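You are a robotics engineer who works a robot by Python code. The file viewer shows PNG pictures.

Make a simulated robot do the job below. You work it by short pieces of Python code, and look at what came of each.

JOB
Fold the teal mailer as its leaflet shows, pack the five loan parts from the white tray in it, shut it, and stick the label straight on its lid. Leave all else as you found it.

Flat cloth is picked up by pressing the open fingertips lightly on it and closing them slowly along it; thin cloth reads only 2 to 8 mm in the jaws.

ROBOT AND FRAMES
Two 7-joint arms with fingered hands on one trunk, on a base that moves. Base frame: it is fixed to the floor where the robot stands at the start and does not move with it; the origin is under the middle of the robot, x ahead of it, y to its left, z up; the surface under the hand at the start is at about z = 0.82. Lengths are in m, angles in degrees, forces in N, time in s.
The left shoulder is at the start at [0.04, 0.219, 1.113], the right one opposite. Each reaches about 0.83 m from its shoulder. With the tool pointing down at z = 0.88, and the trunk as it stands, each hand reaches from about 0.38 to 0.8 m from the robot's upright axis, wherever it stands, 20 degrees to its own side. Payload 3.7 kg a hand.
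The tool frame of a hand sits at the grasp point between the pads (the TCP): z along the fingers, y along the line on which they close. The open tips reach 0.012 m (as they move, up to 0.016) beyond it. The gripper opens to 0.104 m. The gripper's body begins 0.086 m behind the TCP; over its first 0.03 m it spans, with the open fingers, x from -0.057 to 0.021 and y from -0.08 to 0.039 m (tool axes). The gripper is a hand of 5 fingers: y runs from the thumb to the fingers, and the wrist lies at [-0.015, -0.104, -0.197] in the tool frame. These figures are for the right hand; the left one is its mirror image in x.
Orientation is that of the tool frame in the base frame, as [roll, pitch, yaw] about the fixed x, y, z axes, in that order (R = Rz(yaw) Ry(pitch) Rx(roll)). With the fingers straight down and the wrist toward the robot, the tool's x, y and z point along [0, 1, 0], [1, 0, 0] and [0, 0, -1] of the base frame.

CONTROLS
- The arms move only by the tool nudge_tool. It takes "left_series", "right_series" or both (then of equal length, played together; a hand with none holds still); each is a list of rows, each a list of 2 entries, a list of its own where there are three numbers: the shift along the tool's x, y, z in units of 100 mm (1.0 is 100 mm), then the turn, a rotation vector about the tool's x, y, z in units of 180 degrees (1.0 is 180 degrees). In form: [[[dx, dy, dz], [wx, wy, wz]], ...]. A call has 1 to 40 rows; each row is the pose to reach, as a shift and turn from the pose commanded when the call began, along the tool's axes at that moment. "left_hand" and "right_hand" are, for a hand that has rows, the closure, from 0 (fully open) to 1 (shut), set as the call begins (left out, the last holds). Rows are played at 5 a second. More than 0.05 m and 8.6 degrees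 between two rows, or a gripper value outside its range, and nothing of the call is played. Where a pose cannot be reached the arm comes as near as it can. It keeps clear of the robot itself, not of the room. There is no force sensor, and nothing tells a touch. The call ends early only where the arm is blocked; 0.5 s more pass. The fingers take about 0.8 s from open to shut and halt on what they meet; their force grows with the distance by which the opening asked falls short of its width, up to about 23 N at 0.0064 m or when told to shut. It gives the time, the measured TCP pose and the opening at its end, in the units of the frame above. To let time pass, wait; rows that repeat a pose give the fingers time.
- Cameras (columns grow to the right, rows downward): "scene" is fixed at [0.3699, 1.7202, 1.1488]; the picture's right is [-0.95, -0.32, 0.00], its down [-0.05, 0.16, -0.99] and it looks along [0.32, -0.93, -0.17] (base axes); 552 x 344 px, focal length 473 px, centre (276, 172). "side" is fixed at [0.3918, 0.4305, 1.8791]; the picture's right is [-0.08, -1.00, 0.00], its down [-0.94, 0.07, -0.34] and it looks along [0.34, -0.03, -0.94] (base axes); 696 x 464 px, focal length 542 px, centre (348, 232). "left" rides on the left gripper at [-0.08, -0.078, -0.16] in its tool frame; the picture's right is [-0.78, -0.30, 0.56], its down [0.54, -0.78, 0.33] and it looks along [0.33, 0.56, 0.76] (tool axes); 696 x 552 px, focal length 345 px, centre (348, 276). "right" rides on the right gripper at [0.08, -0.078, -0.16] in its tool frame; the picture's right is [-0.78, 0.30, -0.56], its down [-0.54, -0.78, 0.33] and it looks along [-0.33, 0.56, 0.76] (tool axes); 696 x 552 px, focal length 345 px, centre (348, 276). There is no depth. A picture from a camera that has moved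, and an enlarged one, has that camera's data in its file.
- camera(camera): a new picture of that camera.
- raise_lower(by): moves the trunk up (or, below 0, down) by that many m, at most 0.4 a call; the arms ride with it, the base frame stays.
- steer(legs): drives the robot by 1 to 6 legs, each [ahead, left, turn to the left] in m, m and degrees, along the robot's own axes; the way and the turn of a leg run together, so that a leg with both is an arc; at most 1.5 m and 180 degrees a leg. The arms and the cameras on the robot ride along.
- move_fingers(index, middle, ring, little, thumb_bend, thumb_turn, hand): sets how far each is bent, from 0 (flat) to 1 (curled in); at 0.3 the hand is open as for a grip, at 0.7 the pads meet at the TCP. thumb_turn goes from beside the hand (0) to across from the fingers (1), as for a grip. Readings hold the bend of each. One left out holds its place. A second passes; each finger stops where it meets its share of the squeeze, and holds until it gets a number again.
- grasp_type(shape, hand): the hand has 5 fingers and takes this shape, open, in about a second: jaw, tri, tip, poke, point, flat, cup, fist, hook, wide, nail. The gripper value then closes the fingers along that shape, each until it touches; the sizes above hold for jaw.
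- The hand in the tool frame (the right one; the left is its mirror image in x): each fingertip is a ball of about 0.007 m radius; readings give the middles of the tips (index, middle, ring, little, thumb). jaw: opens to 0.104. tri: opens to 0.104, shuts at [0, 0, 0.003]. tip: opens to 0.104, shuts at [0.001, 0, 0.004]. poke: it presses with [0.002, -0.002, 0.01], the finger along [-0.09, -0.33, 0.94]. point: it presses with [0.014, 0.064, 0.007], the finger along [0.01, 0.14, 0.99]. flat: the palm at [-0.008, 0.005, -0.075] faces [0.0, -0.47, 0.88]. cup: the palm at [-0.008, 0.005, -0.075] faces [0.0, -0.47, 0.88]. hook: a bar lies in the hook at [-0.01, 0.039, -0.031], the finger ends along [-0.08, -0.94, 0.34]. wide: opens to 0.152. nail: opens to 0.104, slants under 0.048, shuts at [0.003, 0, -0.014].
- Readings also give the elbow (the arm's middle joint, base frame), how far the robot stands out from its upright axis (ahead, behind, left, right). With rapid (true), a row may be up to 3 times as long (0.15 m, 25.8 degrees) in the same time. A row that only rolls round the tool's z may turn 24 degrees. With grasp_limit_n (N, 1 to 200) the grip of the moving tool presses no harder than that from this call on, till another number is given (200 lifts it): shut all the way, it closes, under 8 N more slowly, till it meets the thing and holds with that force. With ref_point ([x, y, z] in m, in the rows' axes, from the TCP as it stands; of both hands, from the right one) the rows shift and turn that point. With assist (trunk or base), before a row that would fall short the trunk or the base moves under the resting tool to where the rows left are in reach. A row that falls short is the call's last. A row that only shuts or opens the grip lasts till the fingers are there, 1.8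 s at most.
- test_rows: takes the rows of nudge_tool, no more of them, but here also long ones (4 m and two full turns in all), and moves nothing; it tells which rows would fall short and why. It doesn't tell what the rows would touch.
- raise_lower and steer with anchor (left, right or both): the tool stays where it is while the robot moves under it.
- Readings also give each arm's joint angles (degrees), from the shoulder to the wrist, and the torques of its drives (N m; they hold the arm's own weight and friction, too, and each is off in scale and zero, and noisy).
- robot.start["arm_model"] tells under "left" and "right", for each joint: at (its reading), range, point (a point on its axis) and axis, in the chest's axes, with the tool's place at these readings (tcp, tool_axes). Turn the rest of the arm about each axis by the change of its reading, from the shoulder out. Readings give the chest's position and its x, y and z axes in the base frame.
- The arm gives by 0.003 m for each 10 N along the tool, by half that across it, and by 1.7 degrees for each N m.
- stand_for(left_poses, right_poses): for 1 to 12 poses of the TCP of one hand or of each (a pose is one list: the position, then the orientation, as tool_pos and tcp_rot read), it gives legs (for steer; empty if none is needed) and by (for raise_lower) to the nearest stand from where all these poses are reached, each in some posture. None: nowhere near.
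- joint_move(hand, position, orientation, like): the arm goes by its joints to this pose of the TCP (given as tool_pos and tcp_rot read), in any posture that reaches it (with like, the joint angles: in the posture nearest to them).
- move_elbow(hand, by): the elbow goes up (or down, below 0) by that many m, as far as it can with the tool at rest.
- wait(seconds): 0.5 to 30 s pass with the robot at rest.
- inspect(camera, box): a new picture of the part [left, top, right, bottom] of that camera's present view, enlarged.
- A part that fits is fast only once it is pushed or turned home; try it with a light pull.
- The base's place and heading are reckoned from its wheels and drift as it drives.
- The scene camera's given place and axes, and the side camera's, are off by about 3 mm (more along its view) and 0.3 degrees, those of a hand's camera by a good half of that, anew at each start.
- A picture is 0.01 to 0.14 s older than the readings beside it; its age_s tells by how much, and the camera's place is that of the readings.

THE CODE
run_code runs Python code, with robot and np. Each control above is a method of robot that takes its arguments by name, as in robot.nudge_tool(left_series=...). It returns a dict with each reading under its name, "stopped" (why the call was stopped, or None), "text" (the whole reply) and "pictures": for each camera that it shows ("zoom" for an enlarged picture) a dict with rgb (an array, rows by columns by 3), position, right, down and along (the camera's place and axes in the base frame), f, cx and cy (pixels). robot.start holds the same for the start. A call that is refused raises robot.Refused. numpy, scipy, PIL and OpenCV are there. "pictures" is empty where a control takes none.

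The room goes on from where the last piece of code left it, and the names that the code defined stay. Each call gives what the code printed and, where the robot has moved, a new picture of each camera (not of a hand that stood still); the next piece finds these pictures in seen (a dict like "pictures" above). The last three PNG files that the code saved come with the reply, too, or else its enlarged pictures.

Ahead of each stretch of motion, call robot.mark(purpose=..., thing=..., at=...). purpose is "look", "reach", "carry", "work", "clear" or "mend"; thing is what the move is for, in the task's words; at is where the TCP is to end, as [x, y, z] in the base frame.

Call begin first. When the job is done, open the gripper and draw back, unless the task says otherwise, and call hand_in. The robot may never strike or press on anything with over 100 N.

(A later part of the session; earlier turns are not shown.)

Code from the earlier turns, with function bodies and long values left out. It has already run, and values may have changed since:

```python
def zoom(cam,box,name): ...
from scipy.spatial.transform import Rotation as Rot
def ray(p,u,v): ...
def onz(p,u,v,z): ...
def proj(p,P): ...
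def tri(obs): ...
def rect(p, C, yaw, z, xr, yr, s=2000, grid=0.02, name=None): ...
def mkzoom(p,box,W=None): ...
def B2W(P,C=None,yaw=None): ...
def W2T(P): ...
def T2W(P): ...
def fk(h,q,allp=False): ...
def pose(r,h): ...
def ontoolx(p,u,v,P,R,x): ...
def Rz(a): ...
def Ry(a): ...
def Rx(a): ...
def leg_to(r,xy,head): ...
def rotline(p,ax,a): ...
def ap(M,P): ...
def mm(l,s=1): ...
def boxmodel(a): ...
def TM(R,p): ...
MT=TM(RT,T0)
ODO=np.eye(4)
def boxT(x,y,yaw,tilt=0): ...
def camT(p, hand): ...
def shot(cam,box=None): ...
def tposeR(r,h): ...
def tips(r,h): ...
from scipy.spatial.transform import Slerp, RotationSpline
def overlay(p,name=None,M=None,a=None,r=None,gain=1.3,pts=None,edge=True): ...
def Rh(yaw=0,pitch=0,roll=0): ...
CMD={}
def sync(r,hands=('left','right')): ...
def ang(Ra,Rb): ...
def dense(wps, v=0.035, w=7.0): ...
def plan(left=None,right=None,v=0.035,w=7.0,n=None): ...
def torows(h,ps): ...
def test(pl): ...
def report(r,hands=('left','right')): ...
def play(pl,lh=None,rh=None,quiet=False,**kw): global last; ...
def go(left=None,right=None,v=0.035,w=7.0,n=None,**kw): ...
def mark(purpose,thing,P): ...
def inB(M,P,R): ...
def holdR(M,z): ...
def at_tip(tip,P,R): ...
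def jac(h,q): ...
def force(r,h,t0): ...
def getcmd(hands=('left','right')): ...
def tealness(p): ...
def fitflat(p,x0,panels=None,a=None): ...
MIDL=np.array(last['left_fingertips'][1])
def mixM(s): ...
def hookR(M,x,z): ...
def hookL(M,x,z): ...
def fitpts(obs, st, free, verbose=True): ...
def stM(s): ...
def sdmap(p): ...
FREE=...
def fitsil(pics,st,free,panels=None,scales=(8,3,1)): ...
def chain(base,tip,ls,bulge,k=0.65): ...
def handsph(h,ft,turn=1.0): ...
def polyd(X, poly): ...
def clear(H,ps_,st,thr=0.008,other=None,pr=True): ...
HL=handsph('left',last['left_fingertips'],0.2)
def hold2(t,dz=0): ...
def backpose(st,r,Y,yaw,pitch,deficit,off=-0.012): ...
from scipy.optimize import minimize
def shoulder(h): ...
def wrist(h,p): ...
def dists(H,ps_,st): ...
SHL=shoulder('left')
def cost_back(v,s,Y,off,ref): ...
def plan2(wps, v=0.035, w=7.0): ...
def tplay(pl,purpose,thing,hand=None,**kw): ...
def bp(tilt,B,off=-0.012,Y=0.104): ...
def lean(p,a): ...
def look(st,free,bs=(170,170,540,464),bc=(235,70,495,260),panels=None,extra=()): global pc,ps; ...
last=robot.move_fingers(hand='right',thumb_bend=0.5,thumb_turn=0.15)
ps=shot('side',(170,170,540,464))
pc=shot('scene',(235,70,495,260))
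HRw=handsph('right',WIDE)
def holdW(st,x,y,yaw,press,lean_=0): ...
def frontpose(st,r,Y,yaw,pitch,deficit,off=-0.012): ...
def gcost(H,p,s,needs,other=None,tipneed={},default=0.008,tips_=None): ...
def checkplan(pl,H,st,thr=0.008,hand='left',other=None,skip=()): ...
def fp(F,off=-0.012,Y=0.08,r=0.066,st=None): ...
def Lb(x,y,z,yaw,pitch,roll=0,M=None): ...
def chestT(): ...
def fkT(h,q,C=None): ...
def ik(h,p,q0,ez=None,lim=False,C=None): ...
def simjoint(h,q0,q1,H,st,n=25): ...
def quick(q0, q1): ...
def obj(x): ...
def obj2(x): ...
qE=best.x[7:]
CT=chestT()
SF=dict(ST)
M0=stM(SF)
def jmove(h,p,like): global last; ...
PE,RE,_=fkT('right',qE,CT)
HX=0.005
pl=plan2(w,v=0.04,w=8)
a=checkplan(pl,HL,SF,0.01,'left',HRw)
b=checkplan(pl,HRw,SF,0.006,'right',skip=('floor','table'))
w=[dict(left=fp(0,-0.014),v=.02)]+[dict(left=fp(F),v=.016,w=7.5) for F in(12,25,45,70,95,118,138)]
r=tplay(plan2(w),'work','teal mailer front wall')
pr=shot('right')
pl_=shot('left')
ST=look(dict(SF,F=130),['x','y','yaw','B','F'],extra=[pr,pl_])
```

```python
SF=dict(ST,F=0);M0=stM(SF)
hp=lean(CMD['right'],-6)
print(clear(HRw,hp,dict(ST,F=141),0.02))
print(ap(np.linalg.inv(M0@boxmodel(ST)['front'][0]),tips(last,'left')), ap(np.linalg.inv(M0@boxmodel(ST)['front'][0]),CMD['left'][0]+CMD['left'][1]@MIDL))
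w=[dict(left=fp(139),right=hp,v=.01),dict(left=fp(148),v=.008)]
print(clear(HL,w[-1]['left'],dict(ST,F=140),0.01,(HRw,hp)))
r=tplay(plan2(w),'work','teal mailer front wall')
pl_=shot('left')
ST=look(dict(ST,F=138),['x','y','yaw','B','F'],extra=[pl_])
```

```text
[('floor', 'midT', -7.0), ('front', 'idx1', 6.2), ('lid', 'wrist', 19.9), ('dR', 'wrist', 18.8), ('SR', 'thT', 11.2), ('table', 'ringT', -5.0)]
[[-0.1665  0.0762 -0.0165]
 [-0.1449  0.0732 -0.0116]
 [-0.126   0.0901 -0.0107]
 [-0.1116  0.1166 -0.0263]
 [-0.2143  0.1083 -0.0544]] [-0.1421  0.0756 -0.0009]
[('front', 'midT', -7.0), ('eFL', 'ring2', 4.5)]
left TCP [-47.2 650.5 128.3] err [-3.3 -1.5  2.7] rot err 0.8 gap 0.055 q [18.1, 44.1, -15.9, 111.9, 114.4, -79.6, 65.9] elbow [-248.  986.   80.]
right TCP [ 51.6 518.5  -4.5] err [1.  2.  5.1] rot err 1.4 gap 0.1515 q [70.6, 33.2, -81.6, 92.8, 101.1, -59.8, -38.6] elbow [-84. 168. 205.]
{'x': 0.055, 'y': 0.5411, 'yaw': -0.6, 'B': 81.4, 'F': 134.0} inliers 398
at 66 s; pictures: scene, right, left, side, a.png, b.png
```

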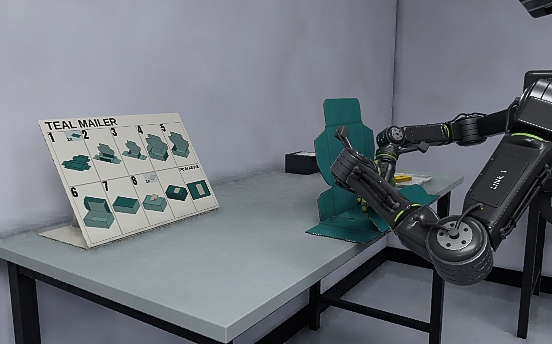

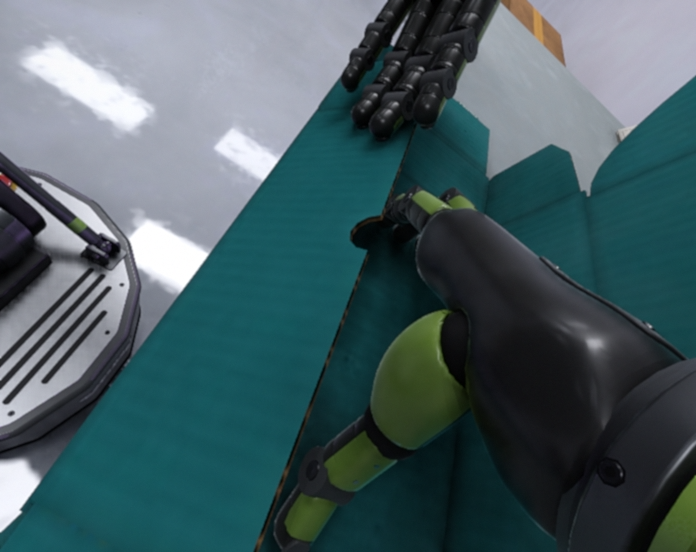

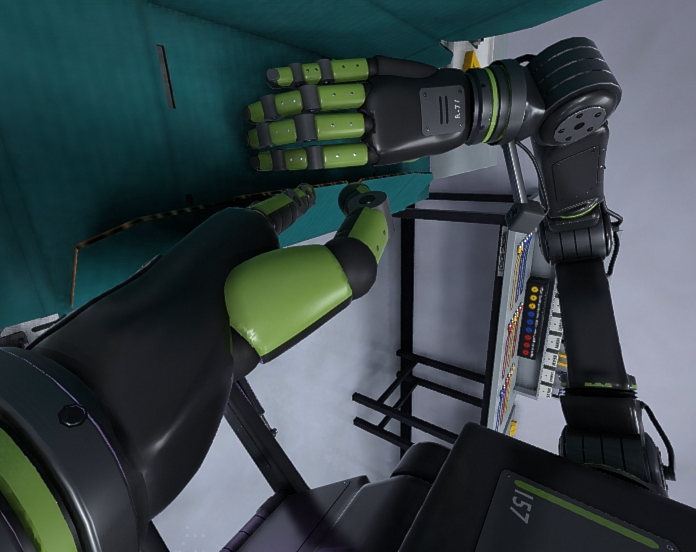

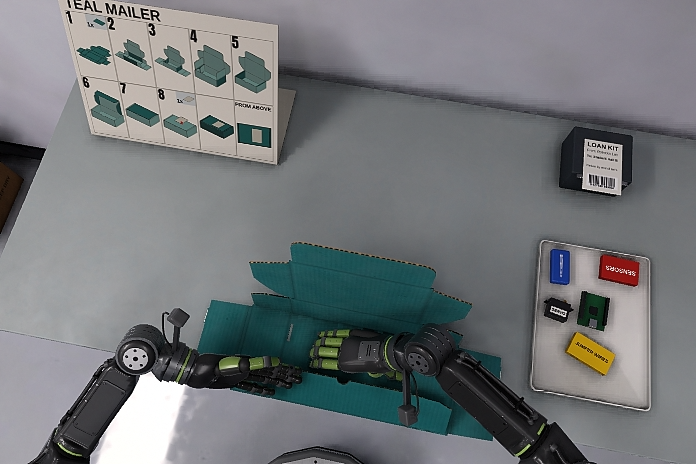

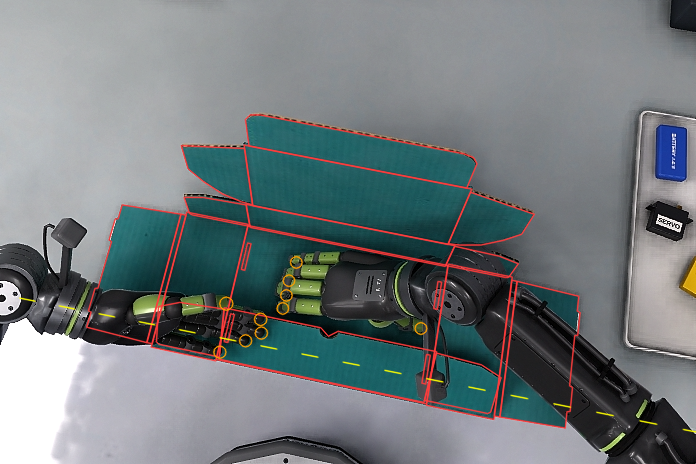

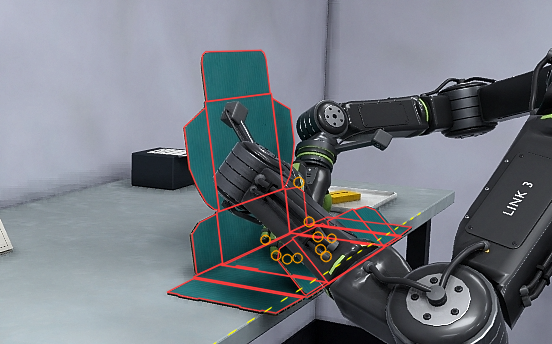

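```python
SF=dict(ST,F=0);M0=stM(SF)
pk=fp(152.5)
w=[dict(left=pk,v=.006),dict(left=pk,n=3),dict(left=fp(125),v=.02),dict(left=fp(100),v=.02),dict(left=fp(80,-0.016,0.09),v=.02)]
r=tplay(plan2(w),'work','teal mailer front wall')
pl_=shot('left');pr=shot('right')
ST=look(dict(ST,F=88),['x','y','yaw','B','F'],extra=[pl_,pr])
overlay(pl_,'c.png',stM(ST),ST,last,gain=1.5);
```

```text
left TCP [-148.   673.5   41.3] err [0.8 0.6 0.9] rot err 0.4 gap 0.0553 q [-25.0, 34.8, 10.2, 128.7, 106.8, -69.8, -9.4] elbow [-425.  951.   48.]
{'x': 0.0583, 'y': 0.5412, 'yaw': -1.7, 'B': 81.3, 'F': 93.0} inliers 509
at 70 s; pictures: scene, left, side, a.png, b.png, c.png
```

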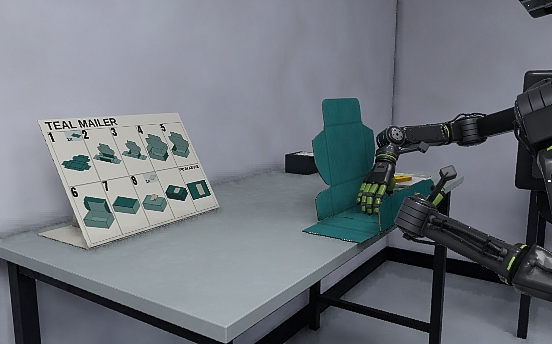

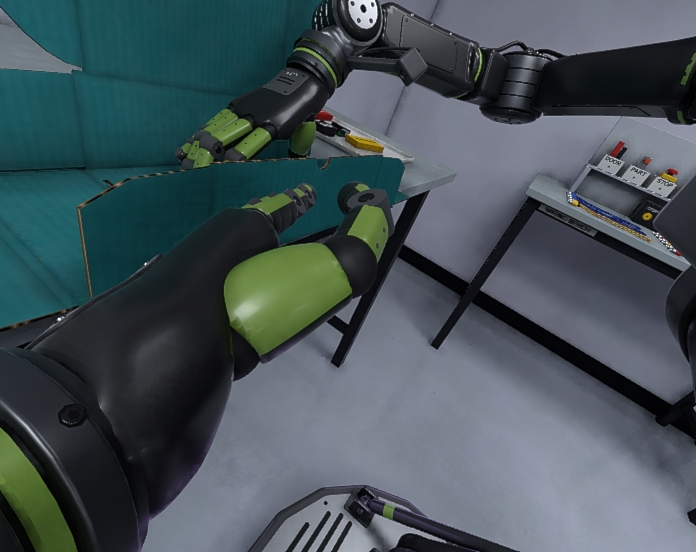

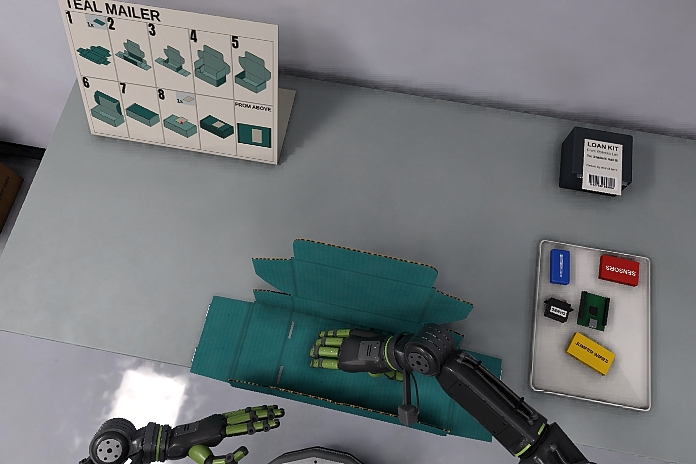

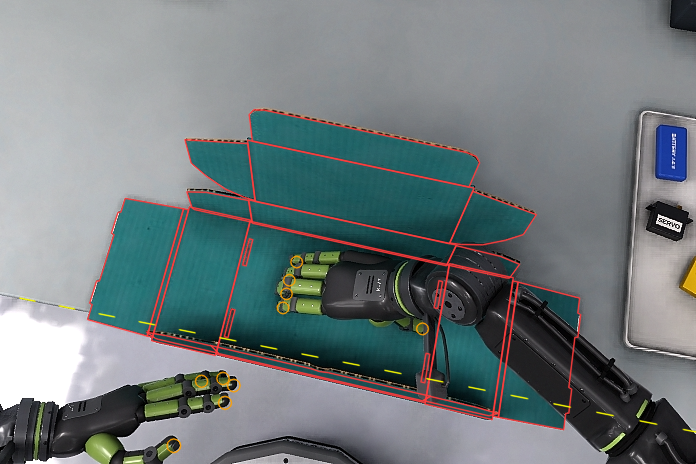

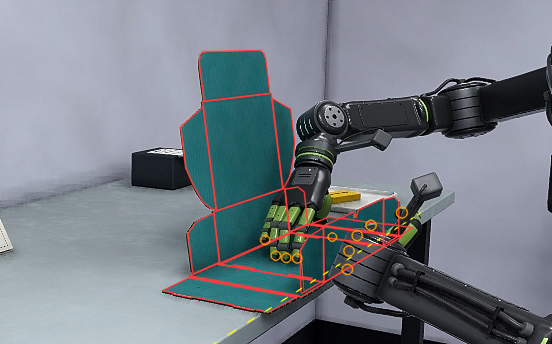

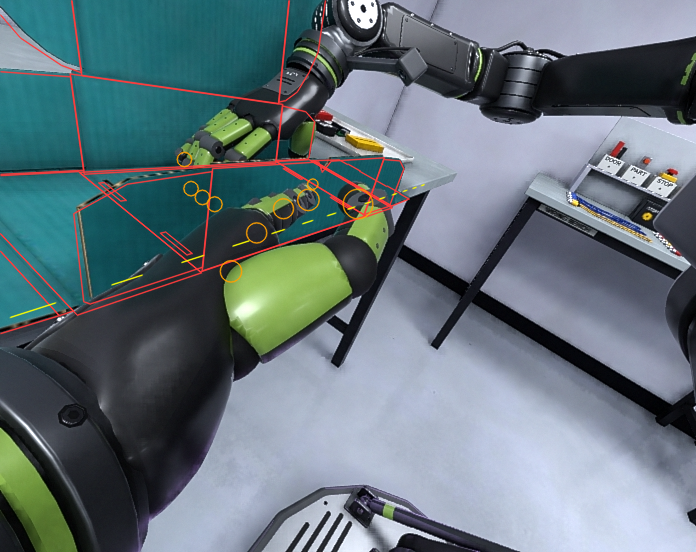

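```python
ST.update(F=91,lid=-0.5);M0=stM(ST)
mark('reach','teal mailer left front ear',ap(M0,[-.1,.18,.03]))
last=robot.move_fingers(hand='left',middle=0.85,ring=0.85,little=0.85);print(last['left_fingertips'],last['left_bend'])
FTP=np.array(last['left_fingertips']);IDX=FTP[0].copy();HLp=handsph('left',FTP,0.2)
tipP=np.array([n in('idxT','idx3') for n in HLp[0]])
def earpose(st,name,g,v,lever=0.056,z=0.028,off=-0.0105,tip=None):
    s=dict(st);s[name]=g;A=stM(s)@boxmodel(s)[name][0];sy=1 if name[2]=='L' else -1;sx=1 if name[1]=='B' else -1
    return s,at_tip(IDX if tip is None else tip,ap(A,[sx*(0.0815+z),sy*(0.123+lever),off]),stM(s)[:3,:3]@Rh(*v))
HRp=holdW(ST,0.003,-0.042,88,0.005,-3)
print(clear(HRw,HRp,dict(ST,eFL=143,eBL=143),0.02))
ET={}
for name,st0,refs in(('eFL',ST,lambda g:np.array([-62-g*0.1,0,0])),('eBL',dict(ST,eFL=91),lambda g:np.array([-92+g*0.08,5,0]))):
    ET[name]={}
    for g in(0,25,50,75,100,122,143):
        ref=refs(g)
        def fn(v):
            s,p=earpose(st0,name,g,v)
            return gcost(HLp,p,s,{'table':0.016,name:0.004,'iL':0.014,'SL':0.014},(HRw,HRp),{name:0.0,'SL':.008,'floor':.008},tips_=tipP)+0.01*((v-ref)**2).sum()+(max(np.linalg.norm(wrist('left',p)-SHL)-0.585,0)*1e3)**2
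        o=minimize(fn,ref,method='Powell',options=dict(xtol=.3,ftol=.02));s,p=earpose(st0,name,g,o.x);ET[name][g]=o.x
        print(name,g,o.x.round(0),round(o.fun,1),clear(HLp,p,s,0.012,(HRw,HRp)))
```

```text
[[-0.0111, 0.093, -0.0219], [0.0115, 0.0597, 0.0087], [0.0325, 0.051, 0.0022], [0.0572, 0.0305, -0.012], [-0.0469, 0.0395, -0.0463]] [0.01, 0.29, 0.36, 0.5, 0.99, 0.21]
[('floor', 'midT', -5.7), ('eBL', 'ring3', 16.5), ('SR', 'thT', -5.4), ('table', 'midT', -2.7)]
eFL 0 [-38.  -4.  -4.] 6.1 [('eFL', 'idxT', 0.5)]
eFL 25 [-65. -27.  16.] 9.9 [('eFL', 'idxT', 0.5)]
eFL 50 [-67. -26.  18.] 10.2 [('eFL', 'idxT', 0.5)]
eFL 75 [-71. -23.  22.] 10.7 [('eFL', 'idxT', 0.5)]
eFL 100 [-59. -42. -22.] 26.5 [('eFL', 'idxT', 0.5)]
eFL 122 [-67. -41. -16.] 22.3 [('front', 'thT', 11.1), ('eFL', 'idxT', 0.5)]
eFL 143 [-66.  -2.  -0.] 1142.0 [('floor', 'midT', -5.9), ('front', 'thT', 4.2), ('eFL', 'idxT', 0.5), ('SL', 'midT', -4.7), ('table', 'midT', -8.1)]
eBL 0 [-83. -19.  52.] 113.4 [('eBL', 'idx3', -6.3)]
eBL 25 [-123.    1.   40.] 30.4 [('eBL', 'idxT', 0.5)]
eBL 50 [-67. -71.  86.] 232.3 [('eBL', 'idx3', -6.0), ('dL', 'ringT', 7.0)]
eBL 75 [-86. -16.  16.] 7.0 [('eBL', 'idxT', 0.5)]
eBL 100 [-84. -15.  16.] 6.5 [('eBL', 'idxT', 0.5)]
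eBL 122 [-65. -27.  -2.] 13.0 [('eBL', 'idxT', 0.5), ('eFL', 'thT', 8.0)]
eBL 143 [-62. -25.   6.] 13.1 [('eBL', 'idxT', 0.5), ('dL', 'lit1', 7.6)]
at 71 s; pictures: scene, side
```

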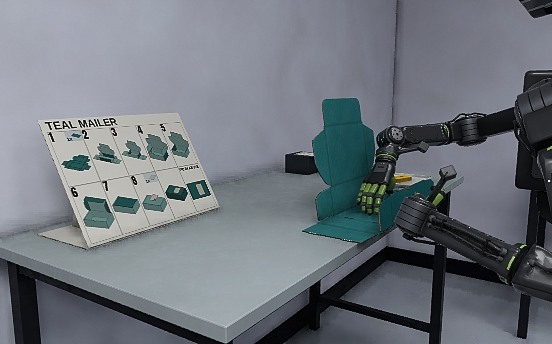

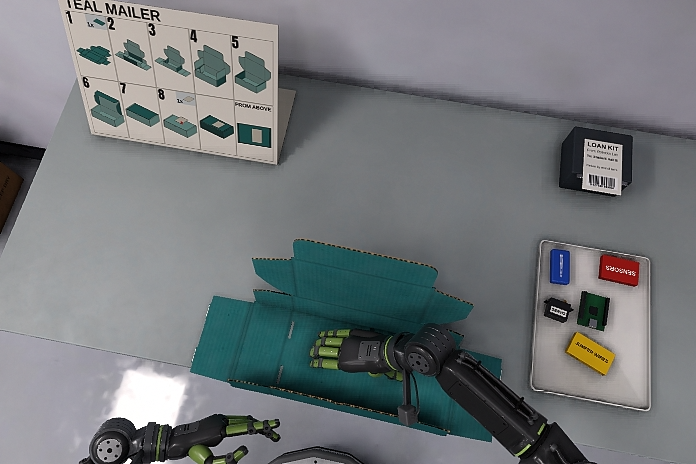

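```python
r=robot.camera(camera='left');print(r['text'][:700])
z=zoom('side',[170,385,310,464],'a.png')
```

```text
taken
at 71 s; pictures: a.png
```

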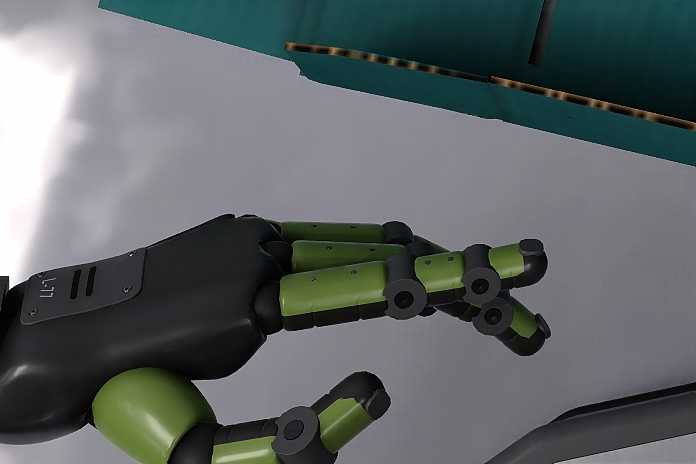

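```python
def Lp(x,y,z,v,tip=None,M=None):
    M=stM(ST) if M is None else M
    return at_tip(IDX if tip is None else tip,ap(M,np.array([x,y,z])/1e3),M[:3,:3]@Rh(*v))
HRp=holdW(ST,0.003,-0.036,88,0.005,-3)
w=[dict(left=Lp(-150,140,65,(-66,25,-20)),right=holdW(ST,-0.004,-0.024,88,-0.006,-5)),dict(left=Lp(-135,180,40,(-55,-8,5)),right=holdW(ST,0.003,-0.036,88,-0.004,-3)),dict(right=HRp,n=1.5)]
pl=plan2(w,v=0.04,w=8)
a=checkplan(pl,HLp,ST,0.008,'left',HRw)
if not a:
    r=tplay(pl,'reach','teal mailer left front ear');print(r['left_fingertips'],r['left_bend'])
    pl_=shot('left');pr=shot('right')
    ST=look(ST,['x','y','yaw','B','F'],extra=[pl_,pr])
```

```text
left rows 14
left hand would fall short: row 12, 13, 14 (row 12: joint 4 at its end (1 is at the shoulder); short by 0.002 m and 4.0 degrees; the last pose is in reach with the trunk moved by 0.05 m; with assist the robot looks for a place from which the rows are in reach)
left fingertips at the last pose, as now bent (base frame): [[0.427, 0.635, 0.863], [0.439, 0.68, 0.839], [0.456, 0.693, 0.849], [0.472, 0.716, 0.867], [0.376, 0.672, 0.892]]
right fingertips at the last pose, as now bent (base frame): [[0.517, 0.47, 0.826], [0.533, 0.465, 0.824], [0.549, 0.459, 0.827], [0.566, 0.448, 0.847], [0.469, 0.31, 0.826]]
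Traceback (most recent call last):
  File "code56", line 10, in <module>
    r=tplay(pl,'reach','teal mailer left front ear');print(r['left_fingertips'],r['left_bend'])
  File "code35", line 23, in tplay
    if 'every row is in reach' not in t['text']: print(t['text']);raise RuntimeError('not in reach')
                                                                  ^^^^^^^^^^^^^^^^^^^^^^^^^^^^^^^^^^
RuntimeError: not in reach
at 71 s; pictures: scene, side
```

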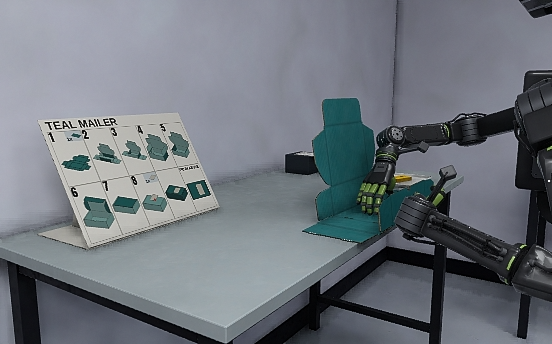

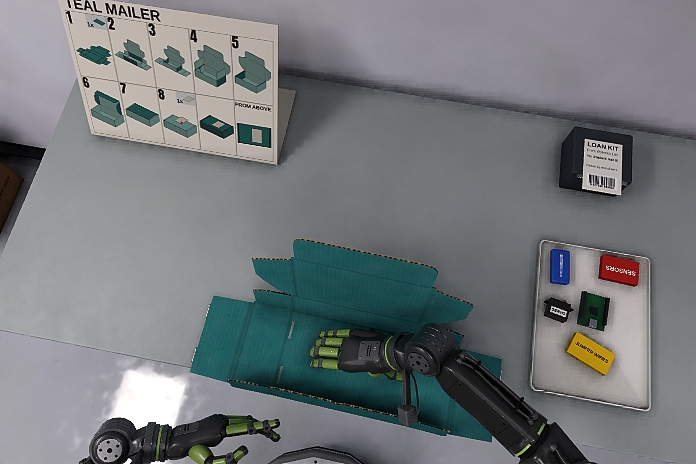

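```python
w=[dict(left=Lp(-150,140,62,(-74,30,-25)),right=holdW(ST,-0.004,-0.024,88,-0.006,-5)),dict(left=Lp(-135,180,42,(-72,5,0)),right=holdW(ST,0.003,-0.036,88,-0.004,-3)),dict(right=HRp,n=1.5)]
pl=plan2(w,v=0.04,w=8)
a=checkplan(pl,HLp,ST,0.008,'left',HRw)
if not a:
    r=tplay(pl,'reach','teal mailer left front ear');print(r['left_fingertips'],r['left_bend'])
    pl_=shot('left');pr=shot('right')
    ST=look(ST,['x','y','yaw','B','F'],extra=[pl_,pr])
```

```text
left rows 13
left TCP [-86.9 814.   15.1] err [-0.7 -1.2  0. ] rot err 0.3 gap 0.0527 q [-14.1, 50.0, 19.0, 128.9, 90.7, -85.9, -46.7] elbow [-368. 1019.   94.]
right TCP [ 60.5 506.1  -3.1] err [0.9 0.9 5.6] rot err 1.0 gap 0.1516 q [71.1, 36.1, -83.0, 95.9, 97.1, -55.8, -34.3] elbow [-92. 157. 209.]
[[-0.0111, 0.093, -0.0219], [0.0101, -0.0129, -0.0277], [0.0246, -0.0161, -0.0309], [0.039, -0.0159, -0.0392], [-0.0368, 0.0339, -0.0338]] [0.01, 0.85, 0.85, 0.85, 1.0, 0.6]
{'x': 0.0581, 'y': 0.5414, 'yaw': -1.7, 'B': 81.1, 'F': 92.6} inliers 408
at 75 s; pictures: scene, right, left, side, a.png, b.png
```

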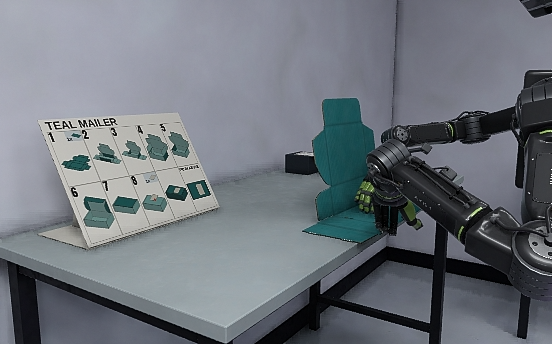

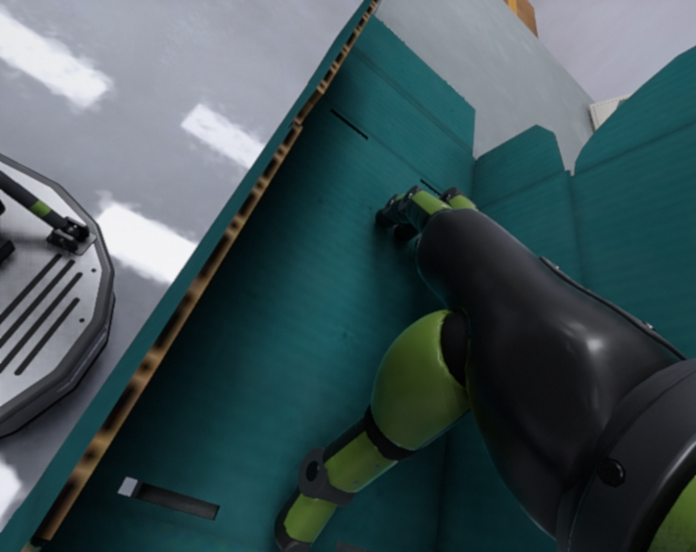

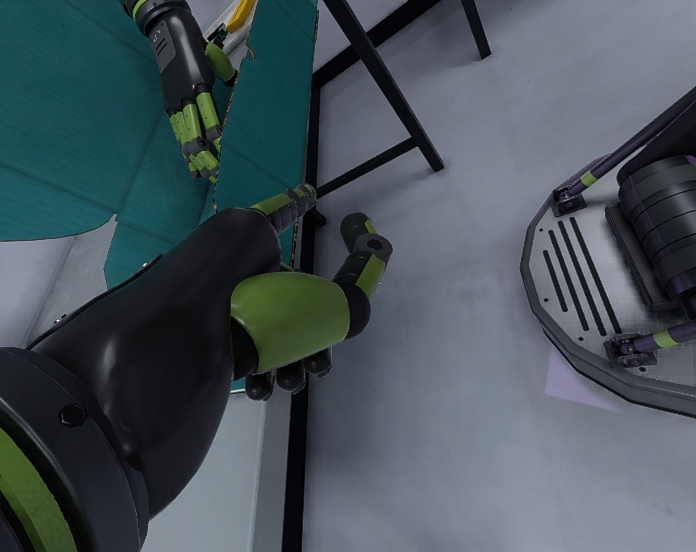

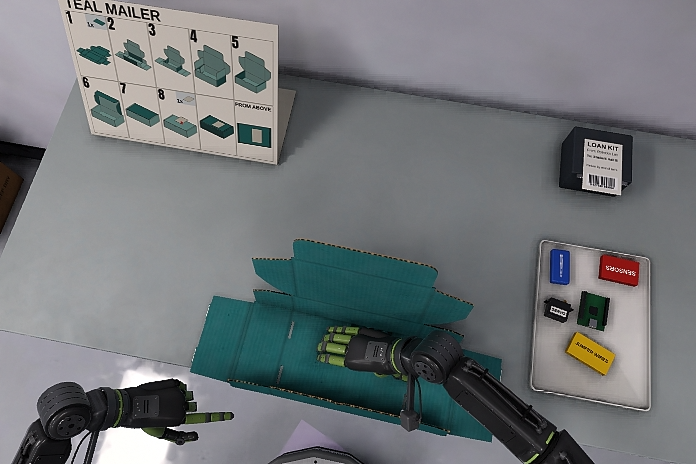

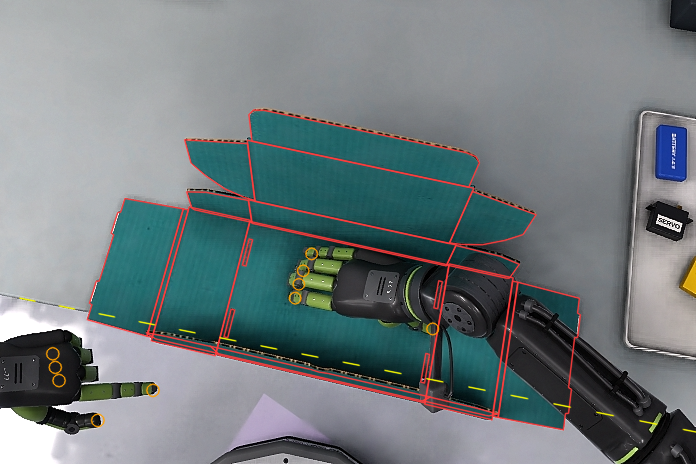

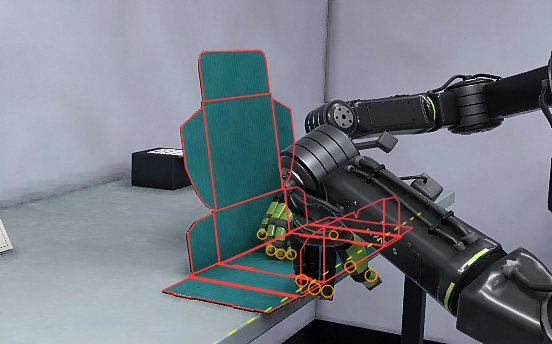

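```python
FTP=np.array(last['left_fingertips']);IDX=FTP[0].copy();HLp=handsph('left',FTP,0.4)
SHL=shoulder('left');SHR=shoulder('right')
def reachcost(h,p):
    d=np.linalg.norm(wrist(h,p)-(SHL if h=='left' else SHR));return (max(d-0.585,0.215-d,0)*1e3)**2
def optear(name,st0,refs,H,other,hand,gs=(0,25,50,75,100,122,143),z=0.03,tip=None):
    T={};sd=name[2];prev=None
    tp=np.array([n in('idxT','idx3') for n in H[0]])
    for g in gs:
        ref=refs(g)
        def fn(v):
            s,p=earpose(st0,name,g,v,z=z,tip=tip)
            return gcost(H,p,s,{'table':0.016,name:0.003,'i'+sd:0.012,'S'+sd:0.012},other,{name:-0.001,'S'+sd:.008,'floor':.008},tips_=tp)+0.01*((v-ref)**2).sum()+reachcost(hand,p)+(0 if prev is None else 0.01*((v-prev)**2).sum())
        x0=ref if prev is None else (ref+prev)/2
        o=minimize(fn,x0,method='Nelder-Mead',options=dict(xatol=.3,fatol=.05,initial_simplex=np.vstack([x0,x0+np.eye(3)*6])));s,p=earpose(st0,name,g,o.x,z=z,tip=tip);T[g]=prev=o.x
        print(name,g,o.x.round(0),round(o.fun,1),clear(H,p,s,0.012,other))
    return T
ET['eFL']=optear('eFL',ST,lambda g:np.array([-70-g*0.1,-4,0]),HLp,(HRw,CMD['right']),'left')
ET['eBL']=optear('eBL',dict(ST,eFL=91),lambda g:np.array([-98+g*0.15,-2,0]),HLp,(HRw,CMD['right']),'left')
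```

```text
eFL 0 [-70.  -4.   0.] 0.0 [('eFL', 'idxT', 0.5)]
eFL 25 [-71.  -4.   0.] 0.0 [('eFL', 'idxT', 0.5)]
eFL 50 [-73.  -4.   0.] 0.1 [('eFL', 'idxT', 0.5)]
eFL 75 [-75.  -4.   0.] 0.1 [('eFL', 'idxT', 0.5)]
eFL 100 [-78.  -4.   0.] 0.1 [('eFL', 'idxT', 0.5)]
eFL 122 [-80.  -4.   0.] 0.1 [('eFL', 'idxT', 0.5)]
eFL 143 [-82.  -4.  -0.] 0.1 [('front', 'thT', 8.0), ('eFL', 'idxT', 0.5)]
eBL 0 [-92. -12. -12.] 7.1 [('eBL', 'idxT', 0.5)]
eBL 25 [-93.  -7.  -6.] 1.3 [('eBL', 'idxT', 0.5)]
eBL 50 [-92.  -4.  -3.] 0.3 [('eBL', 'idxT', 0.5)]
eBL 75 [-89.  -3.  -2.] 0.2 [('eBL', 'idxT', 0.5)]
eBL 100 [-86.  -3.  -1.] 0.2 [('eBL', 'idxT', 0.5)]
eBL 122 [-83.  -2.  -0.] 0.2 [('eBL', 'idxT', 0.5)]
eBL 143 [-78.   0.   0.] 0.4 [('eBL', 'idxT', 0.5), ('eFL', 'thT', 8.3), ('dL', 'palm', 7.9)]
at 75 s; pictures: none, as the robot has not moved
```

```python
for n,s in(('L',1),('R',-1)):
    FREE['eB'+n]=[((88,s*200),(142,s*200)),((142,s*200),(154.5,s*175)),((154.5,s*175),(158,s*123))]
def ep(name,g,st=None,tip=None,**k):
    T=ET[name];v=[np.interp(g,list(T),[T[q][i] for q in T]) for i in range(3)]
    return earpose(st or ST,name,g,v,z=0.03,tip=tip,**k)[1]
w=[dict(left=ep('eFL',0,off=-0.018),v=.025)]+[dict(left=ep('eFL',g),v=.016) for g in(5,25,50,75,100,122,139)]
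r=tplay(plan2(w),'work','teal mailer left front ear')
pl_=shot('left')
ps=shot('side',(200,290,380,420))
ST=fitsil([ps,pl_],dict(ST,eFL=133),['F','eFL'],['eFL','front','eFR'])
overlay(ps,'a.png',stM(ST),ST,last);overlay(pl_,'b.png',stM(ST),ST,last,gain=1.6);
```

```text
left TCP [ 25.3 725.8  14. ] err [0.8 1.8 0.2] rot err 0.7 gap 0.0502 q [31.3, 39.1, -23.3, 111.4, 76.7, -94.3, -39.2] elbow [-193.  958.   84.]
{'F': 126.1, 'eFL': 141.6} inliers 22
at 78 s; pictures: scene, left, side, a.png, b.png
```

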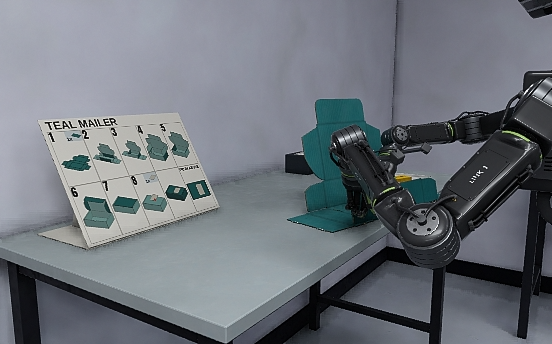

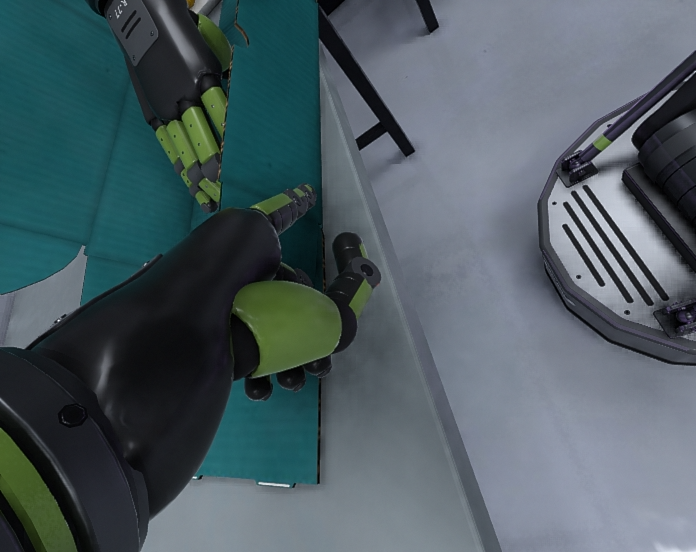

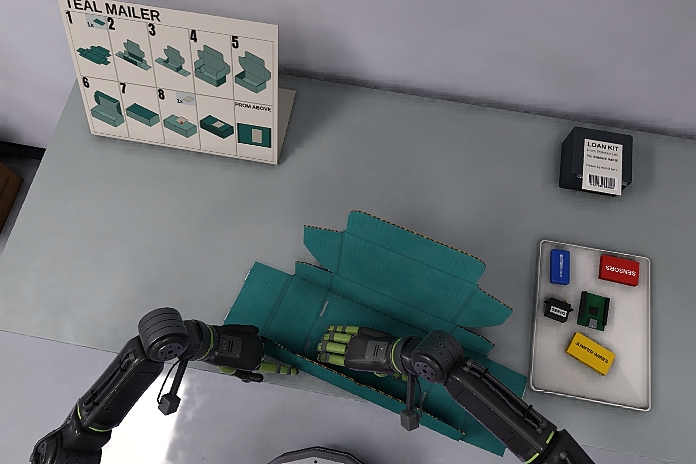

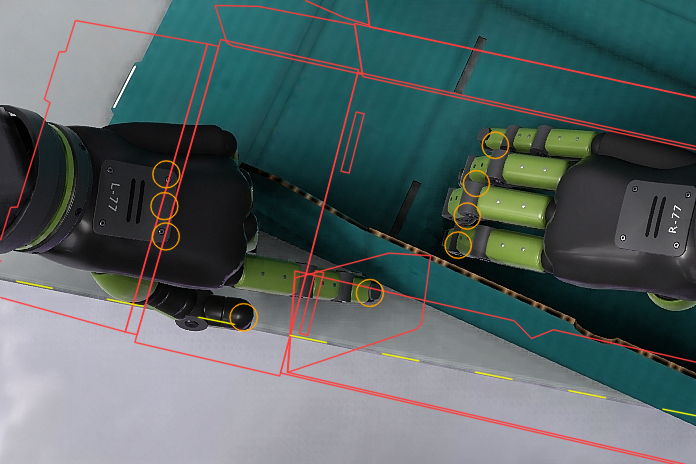

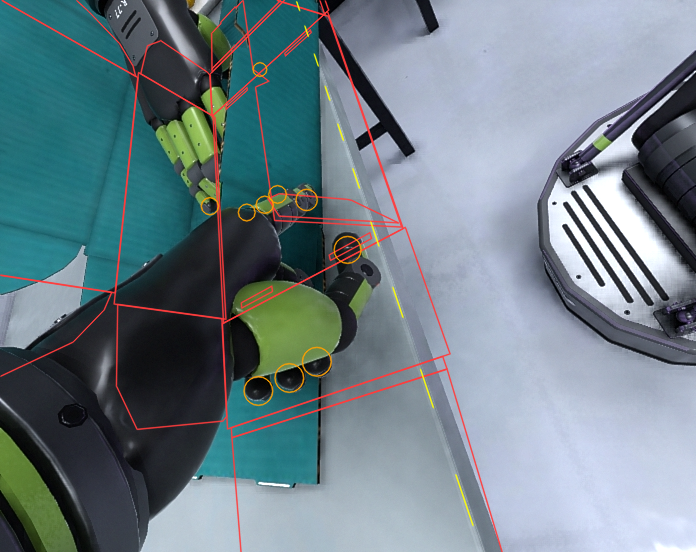

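```python
ps=shot('side',(200,190,560,464));pc=shot('scene',(265,70,505,260));pr=shot('right')
ST=fitsil([ps,pc,pl_],dict(ST,x=0.102,y=0.53,yaw=-20,F=93,eFL=8),['x','y','yaw','B','F','eFL'],scales=(15,8,3,1))
overlay(ps,'a.png',stM(ST),ST,last);overlay(pr,'b.png',stM(ST),ST,last,gain=2)
X=ap(stM(ST),[-.078,.17,.0]);u=proj(camT(robot.camera(camera='right')['pictures']['right'],True),X);print(u)
report(last);print(last['right_joint torques'],last['right_fingertips'])
print(ap(np.linalg.inv(stM(ST)),tips(last,'right')));print(clear(HLp,tposeR(last,'left'),ST,0.008),clear(HRw,tposeR(last,'right'),ST,0.008))
b=[max(0,u[0]-70),max(0,u[1]-55)];p=shot('right',[b[0],b[1],b[0]+140,b[1]+111]);overlay(p,'c.png',None,ST,None,gain=3,edge=False);
```

```text
{'x': 0.0899, 'y': 0.4973, 'yaw': -12.7, 'B': 78.3, 'F': 99.3, 'eFL': 9.6} inliers 403
[389.5592 139.2589]
left TCP [ 25.3 725.8  14. ] err [0.8 1.8 0.2] rot err 0.7 gap 0.0502 q [31.3, 39.1, -23.3, 111.4, 76.7, -94.3, -39.2] elbow [-193.  958.   84.]
right TCP [ 60.7 507.5  -4.3] err [1.2 2.3 4.4] rot err 1.3 gap 0.151 q [71.2, 36.3, -82.8, 96.2, 97.2, -55.7, -34.1] elbow [-92. 155. 209.]
[10.84, 0.68, 4.19, -0.67, 0.05, 0.12, -0.13] [[0.0058, 0.0837, -0.0146], [-0.0104, 0.0832, -0.0131], [-0.0277, 0.0828, -0.0169], [-0.0458, 0.0772, -0.0387], [-0.0005, -0.0838, -0.0153]]
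[[-0.0487  0.0851  0.0093]
 [-0.0327  0.0871  0.0071]
 [-0.0154  0.0894  0.0101]
 [ 0.0043  0.0864  0.031 ]
 [-0.0164 -0.0794  0.0062]]
[('front', 'idxT', 6.2), ('eFL', 'lit1', -1.6)] [('floor', 'thT', -2.9), ('table', 'thT', 0.1)]
at 78 s; pictures: a.png, b.png, c.png
```

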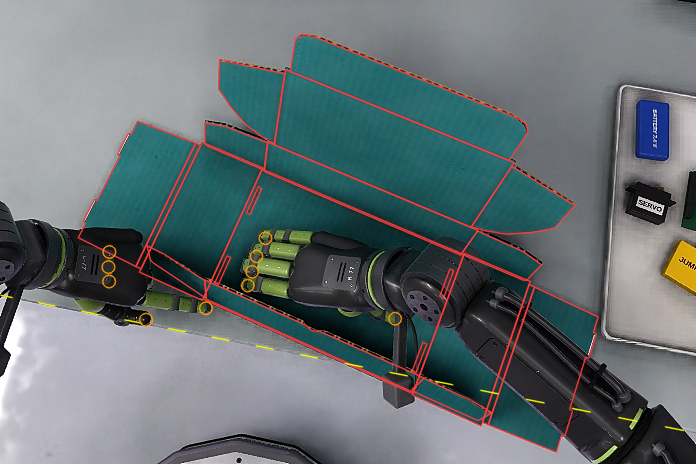

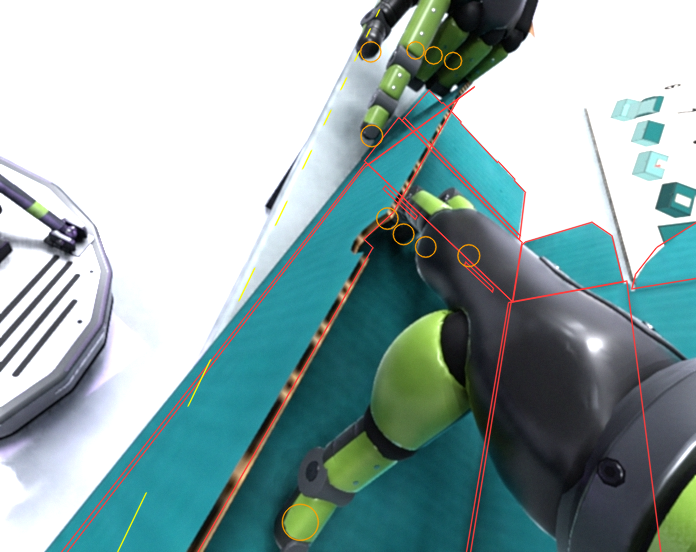

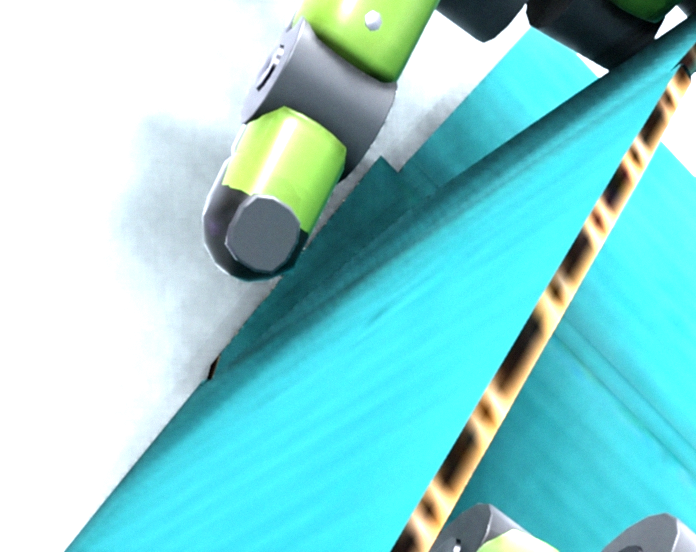

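```python
S1=dict(ST,F=94,eFL=3,B=80,lid=0)
M1=stM(S1)
P0,R0=CMD['right']
w=[dict(left=Lp(-122,145,48,(-70,-3,0),M=M1)),dict(left=Lp(-105,228,70,(-74,-3,0),M=M1)),dict(left=Lp(10,245,72,(-76,-3,0),M=M1),right=(P0+[0.004,-0.006,0.014],R0)),
   dict(left=Lp(100,228,50,(-77,-6,-4),M=M1)),dict(left=Lp(108,184,32,(-78,-8,-8),M=M1),v=.025)]
pl=plan2(w,v=0.04,w=8)
a=checkplan(pl,HLp,S1,0.007,'left',HRw)
print([np.linalg.norm(wrist('left',q['left'])-SHL).round(3) for q in w]);test(pl);
```

```text
left rows 12
[np.float64(0.361), np.float64(0.428), np.float64(0.54), np.float64(0.627), np.float64(0.635)]
left hand would fall short: row 9, 10, 11, 12 (row 9: the arm is stretched; short by 0.005 m and 0.0 degrees; no clear posture reaches the last pose from here; it does with the base 0.1 m ahead and 0.0 to the left; it does with the tool turned by [15.0, -25.0, -6.0] degrees about the base axes; with assist the robot looks for a place from which the rows are in reach)
left fingertips at the last pose, as now bent (base frame): [[0.704, 0.486, 0.854], [0.754, 0.582, 0.873], [0.768, 0.58, 0.875], [0.784, 0.574, 0.879], [0.706, 0.548, 0.873]]
right fingertips at the last pose, as now bent (base frame): [[0.52, 0.463, 0.84], [0.535, 0.458, 0.838], [0.551, 0.453, 0.841], [0.568, 0.441, 0.861], [0.472, 0.303, 0.84]]
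at 78 s; pictures: scene, side
```

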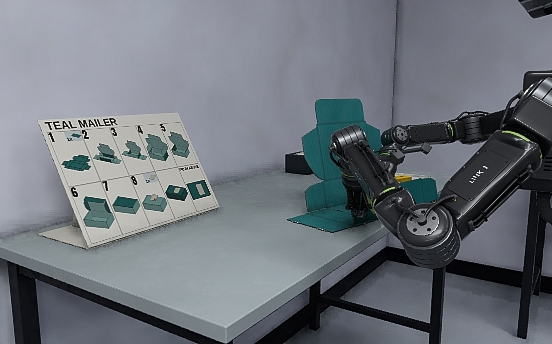

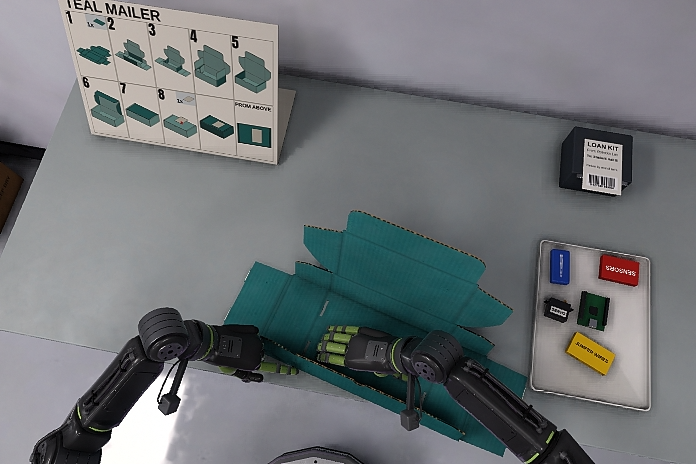

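```python
S2=dict(S1,x=0.068,y=0.500,yaw=2.5)
def mixS(a,b,s): return dict(a,**{k:a[k]+(b[k]-a[k])*s for k in('x','y','yaw')})
vo=(-50,-16,0)
w=[dict(left=Lp(-122,145,48,(-70,-3,0),M=M1)),dict(left=Lp(-105,230,70,(-68,-6,0),M=M1)),dict(left=Lp(20,255,58,(-56,-12,0),M=M1),right=(P0+[0.004,-0.006,0.014],R0)),
   dict(left=Lp(88,252,25,vo,M=M1)),dict(left=Lp(92,250,1.5,vo,M=M1),v=.012),dict(left=Lp(82,250,1.5,vo,M=M1),v=.008)]
pl=plan2(w,v=0.04,w=8)
a=checkplan(pl,HLp,S1,0.007,'left',HRw,skip=('table',))
print([np.linalg.norm(wrist('left',q['left'])-SHL).round(3) for q in w])
Rend=holdW(S2,0.012,-0.03,90,-0.008)
w2=[]
for s in(.33,.66,1):
    S=mixS(S1,S2,s);Ra=(P0+[0.004,-0.006,0.014],R0)
    rp=(Ra[0]+(Rend[0]-Ra[0])*s,Slerp([0,1],Rot.from_matrix([Ra[1],Rend[1]]))(s).as_matrix())
    w2.append(dict(left=Lp(81,250,1.5,(-50-8*s,-16,0),M=stM(S)),right=rp,v=.02));print(clear(HRw,rp,S,0.008),clear(HLp,w2[-1]['left'],S,0.007))
test(plan2(w+w2));
```

```text
left (11, [('iL', 'idxT', 3.3)])
left (12, [('iL', 'idxT', -2.2)])
left rows 13
[np.float64(0.361), np.float64(0.408), np.float64(0.492), np.float64(0.54), np.float64(0.546), np.float64(0.536)]
[('floor', 'thT', 7.9)] [('iL', 'idxT', -3.2), ('table', 'idxT', -2.5)]
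[('floor', 'thT', 7.6)] [('iL', 'idxT', -3.2), ('table', 'idxT', -2.5)]
[('floor', 'thT', 7.3)] [('iL', 'idxT', -3.2), ('table', 'idxT', -2.5)]
every row is in reach
left fingertips at the last pose, as now bent (base frame): [[0.636, 0.608, 0.824], [0.623, 0.711, 0.86], [0.635, 0.716, 0.864], [0.651, 0.719, 0.87], [0.602, 0.657, 0.848]]
right fingertips at the last pose, as now bent (base frame): [[0.52, 0.433, 0.838], [0.536, 0.43, 0.837], [0.552, 0.426, 0.841], [0.57, 0.417, 0.862], [0.489, 0.269, 0.839]]
at 78 s; pictures: scene, side
```

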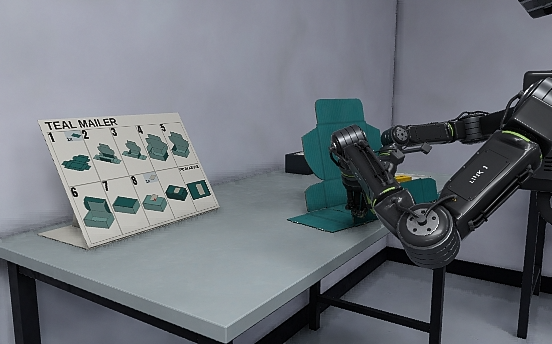

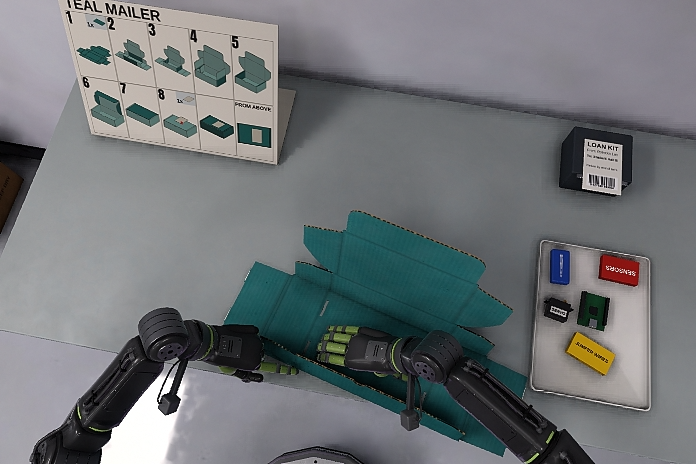

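```python
r=tplay(plan2(w[:5],v=0.04,w=8),'mend','teal mailer')
ps=shot('side',(200,190,560,464));pc=shot('scene',(265,70,505,260))
S1=fitsil([ps,pc],S1,['x','y','yaw','B','F','eFL']);M1=stM(S1)
print(ap(np.linalg.inv(M1),tips(r,'left')[0]))
w2=[dict(left=Lp(82,250,1.5,vo,M=M1),v=.008)];Ra=CMD['right']
for s in(.33,.66,1):
    S=mixS(S1,S2,s)
    rp=(Ra[0]+(Rend[0]-Ra[0])*s,Slerp([0,1],Rot.from_matrix([Ra[1],Rend[1]]))(s).as_matrix())
    w2.append(dict(left=Lp(80,250+12*s,1.5,(-50-8*s,-16,0),M=stM(S)),right=rp,v=.02))
r=tplay(plan2(w2),'mend','teal mailer')
ST=look(dict(S1,x=S2['x'],y=S2['y'],yaw=S2['yaw']),['x','y','yaw','B','F','eFL'],bs=(200,190,560,464))
```

```text
left TCP [202.1 812.1  10.1] err [1.6 1.1 1. ] rot err 0.3 gap 0.0501 q [58.5, 29.4, -34.7, 62.5, 62.5, -92.2, -46.6] elbow [-89. 910. 160.]
right TCP [ 64.  499.6   6.7] err [0.4 0.4 1.4] rot err 0.2 gap 0.1519 q [72.4, 36.7, -82.4, 96.3, 97.9, -57.7, -33.8] elbow [-94. 155. 214.]
{'x': 0.0902, 'y': 0.497, 'yaw': -12.7, 'B': 78.1, 'F': 94.7, 'eFL': 1.3} inliers 366
[0.0937 0.252  0.0023]
left TCP [ 92.2 849.5   9.7] err [ 0.6 -0.7  0.6] rot err 0.2 gap 0.0513 q [38.9, 46.5, -25.3, 95.7, 68.0, -93.8, -29.2] elbow [-183.  991.  131.]
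right TCP [ 78.8 470.5   4.7] err [-2.5 -0.   0.5] rot err 0.3 gap 0.152 q [71.5, 38.2, -80.0, 92.0, 102.1, -61.7, -47.5] elbow [-98. 147. 214.]
{'x': 0.0655, 'y': 0.4933, 'yaw': 1.5, 'B': 77.9, 'F': 94.1, 'eFL': 5.2} inliers 326
at 83 s; pictures: scene, right, left, side, a.png, b.png
```

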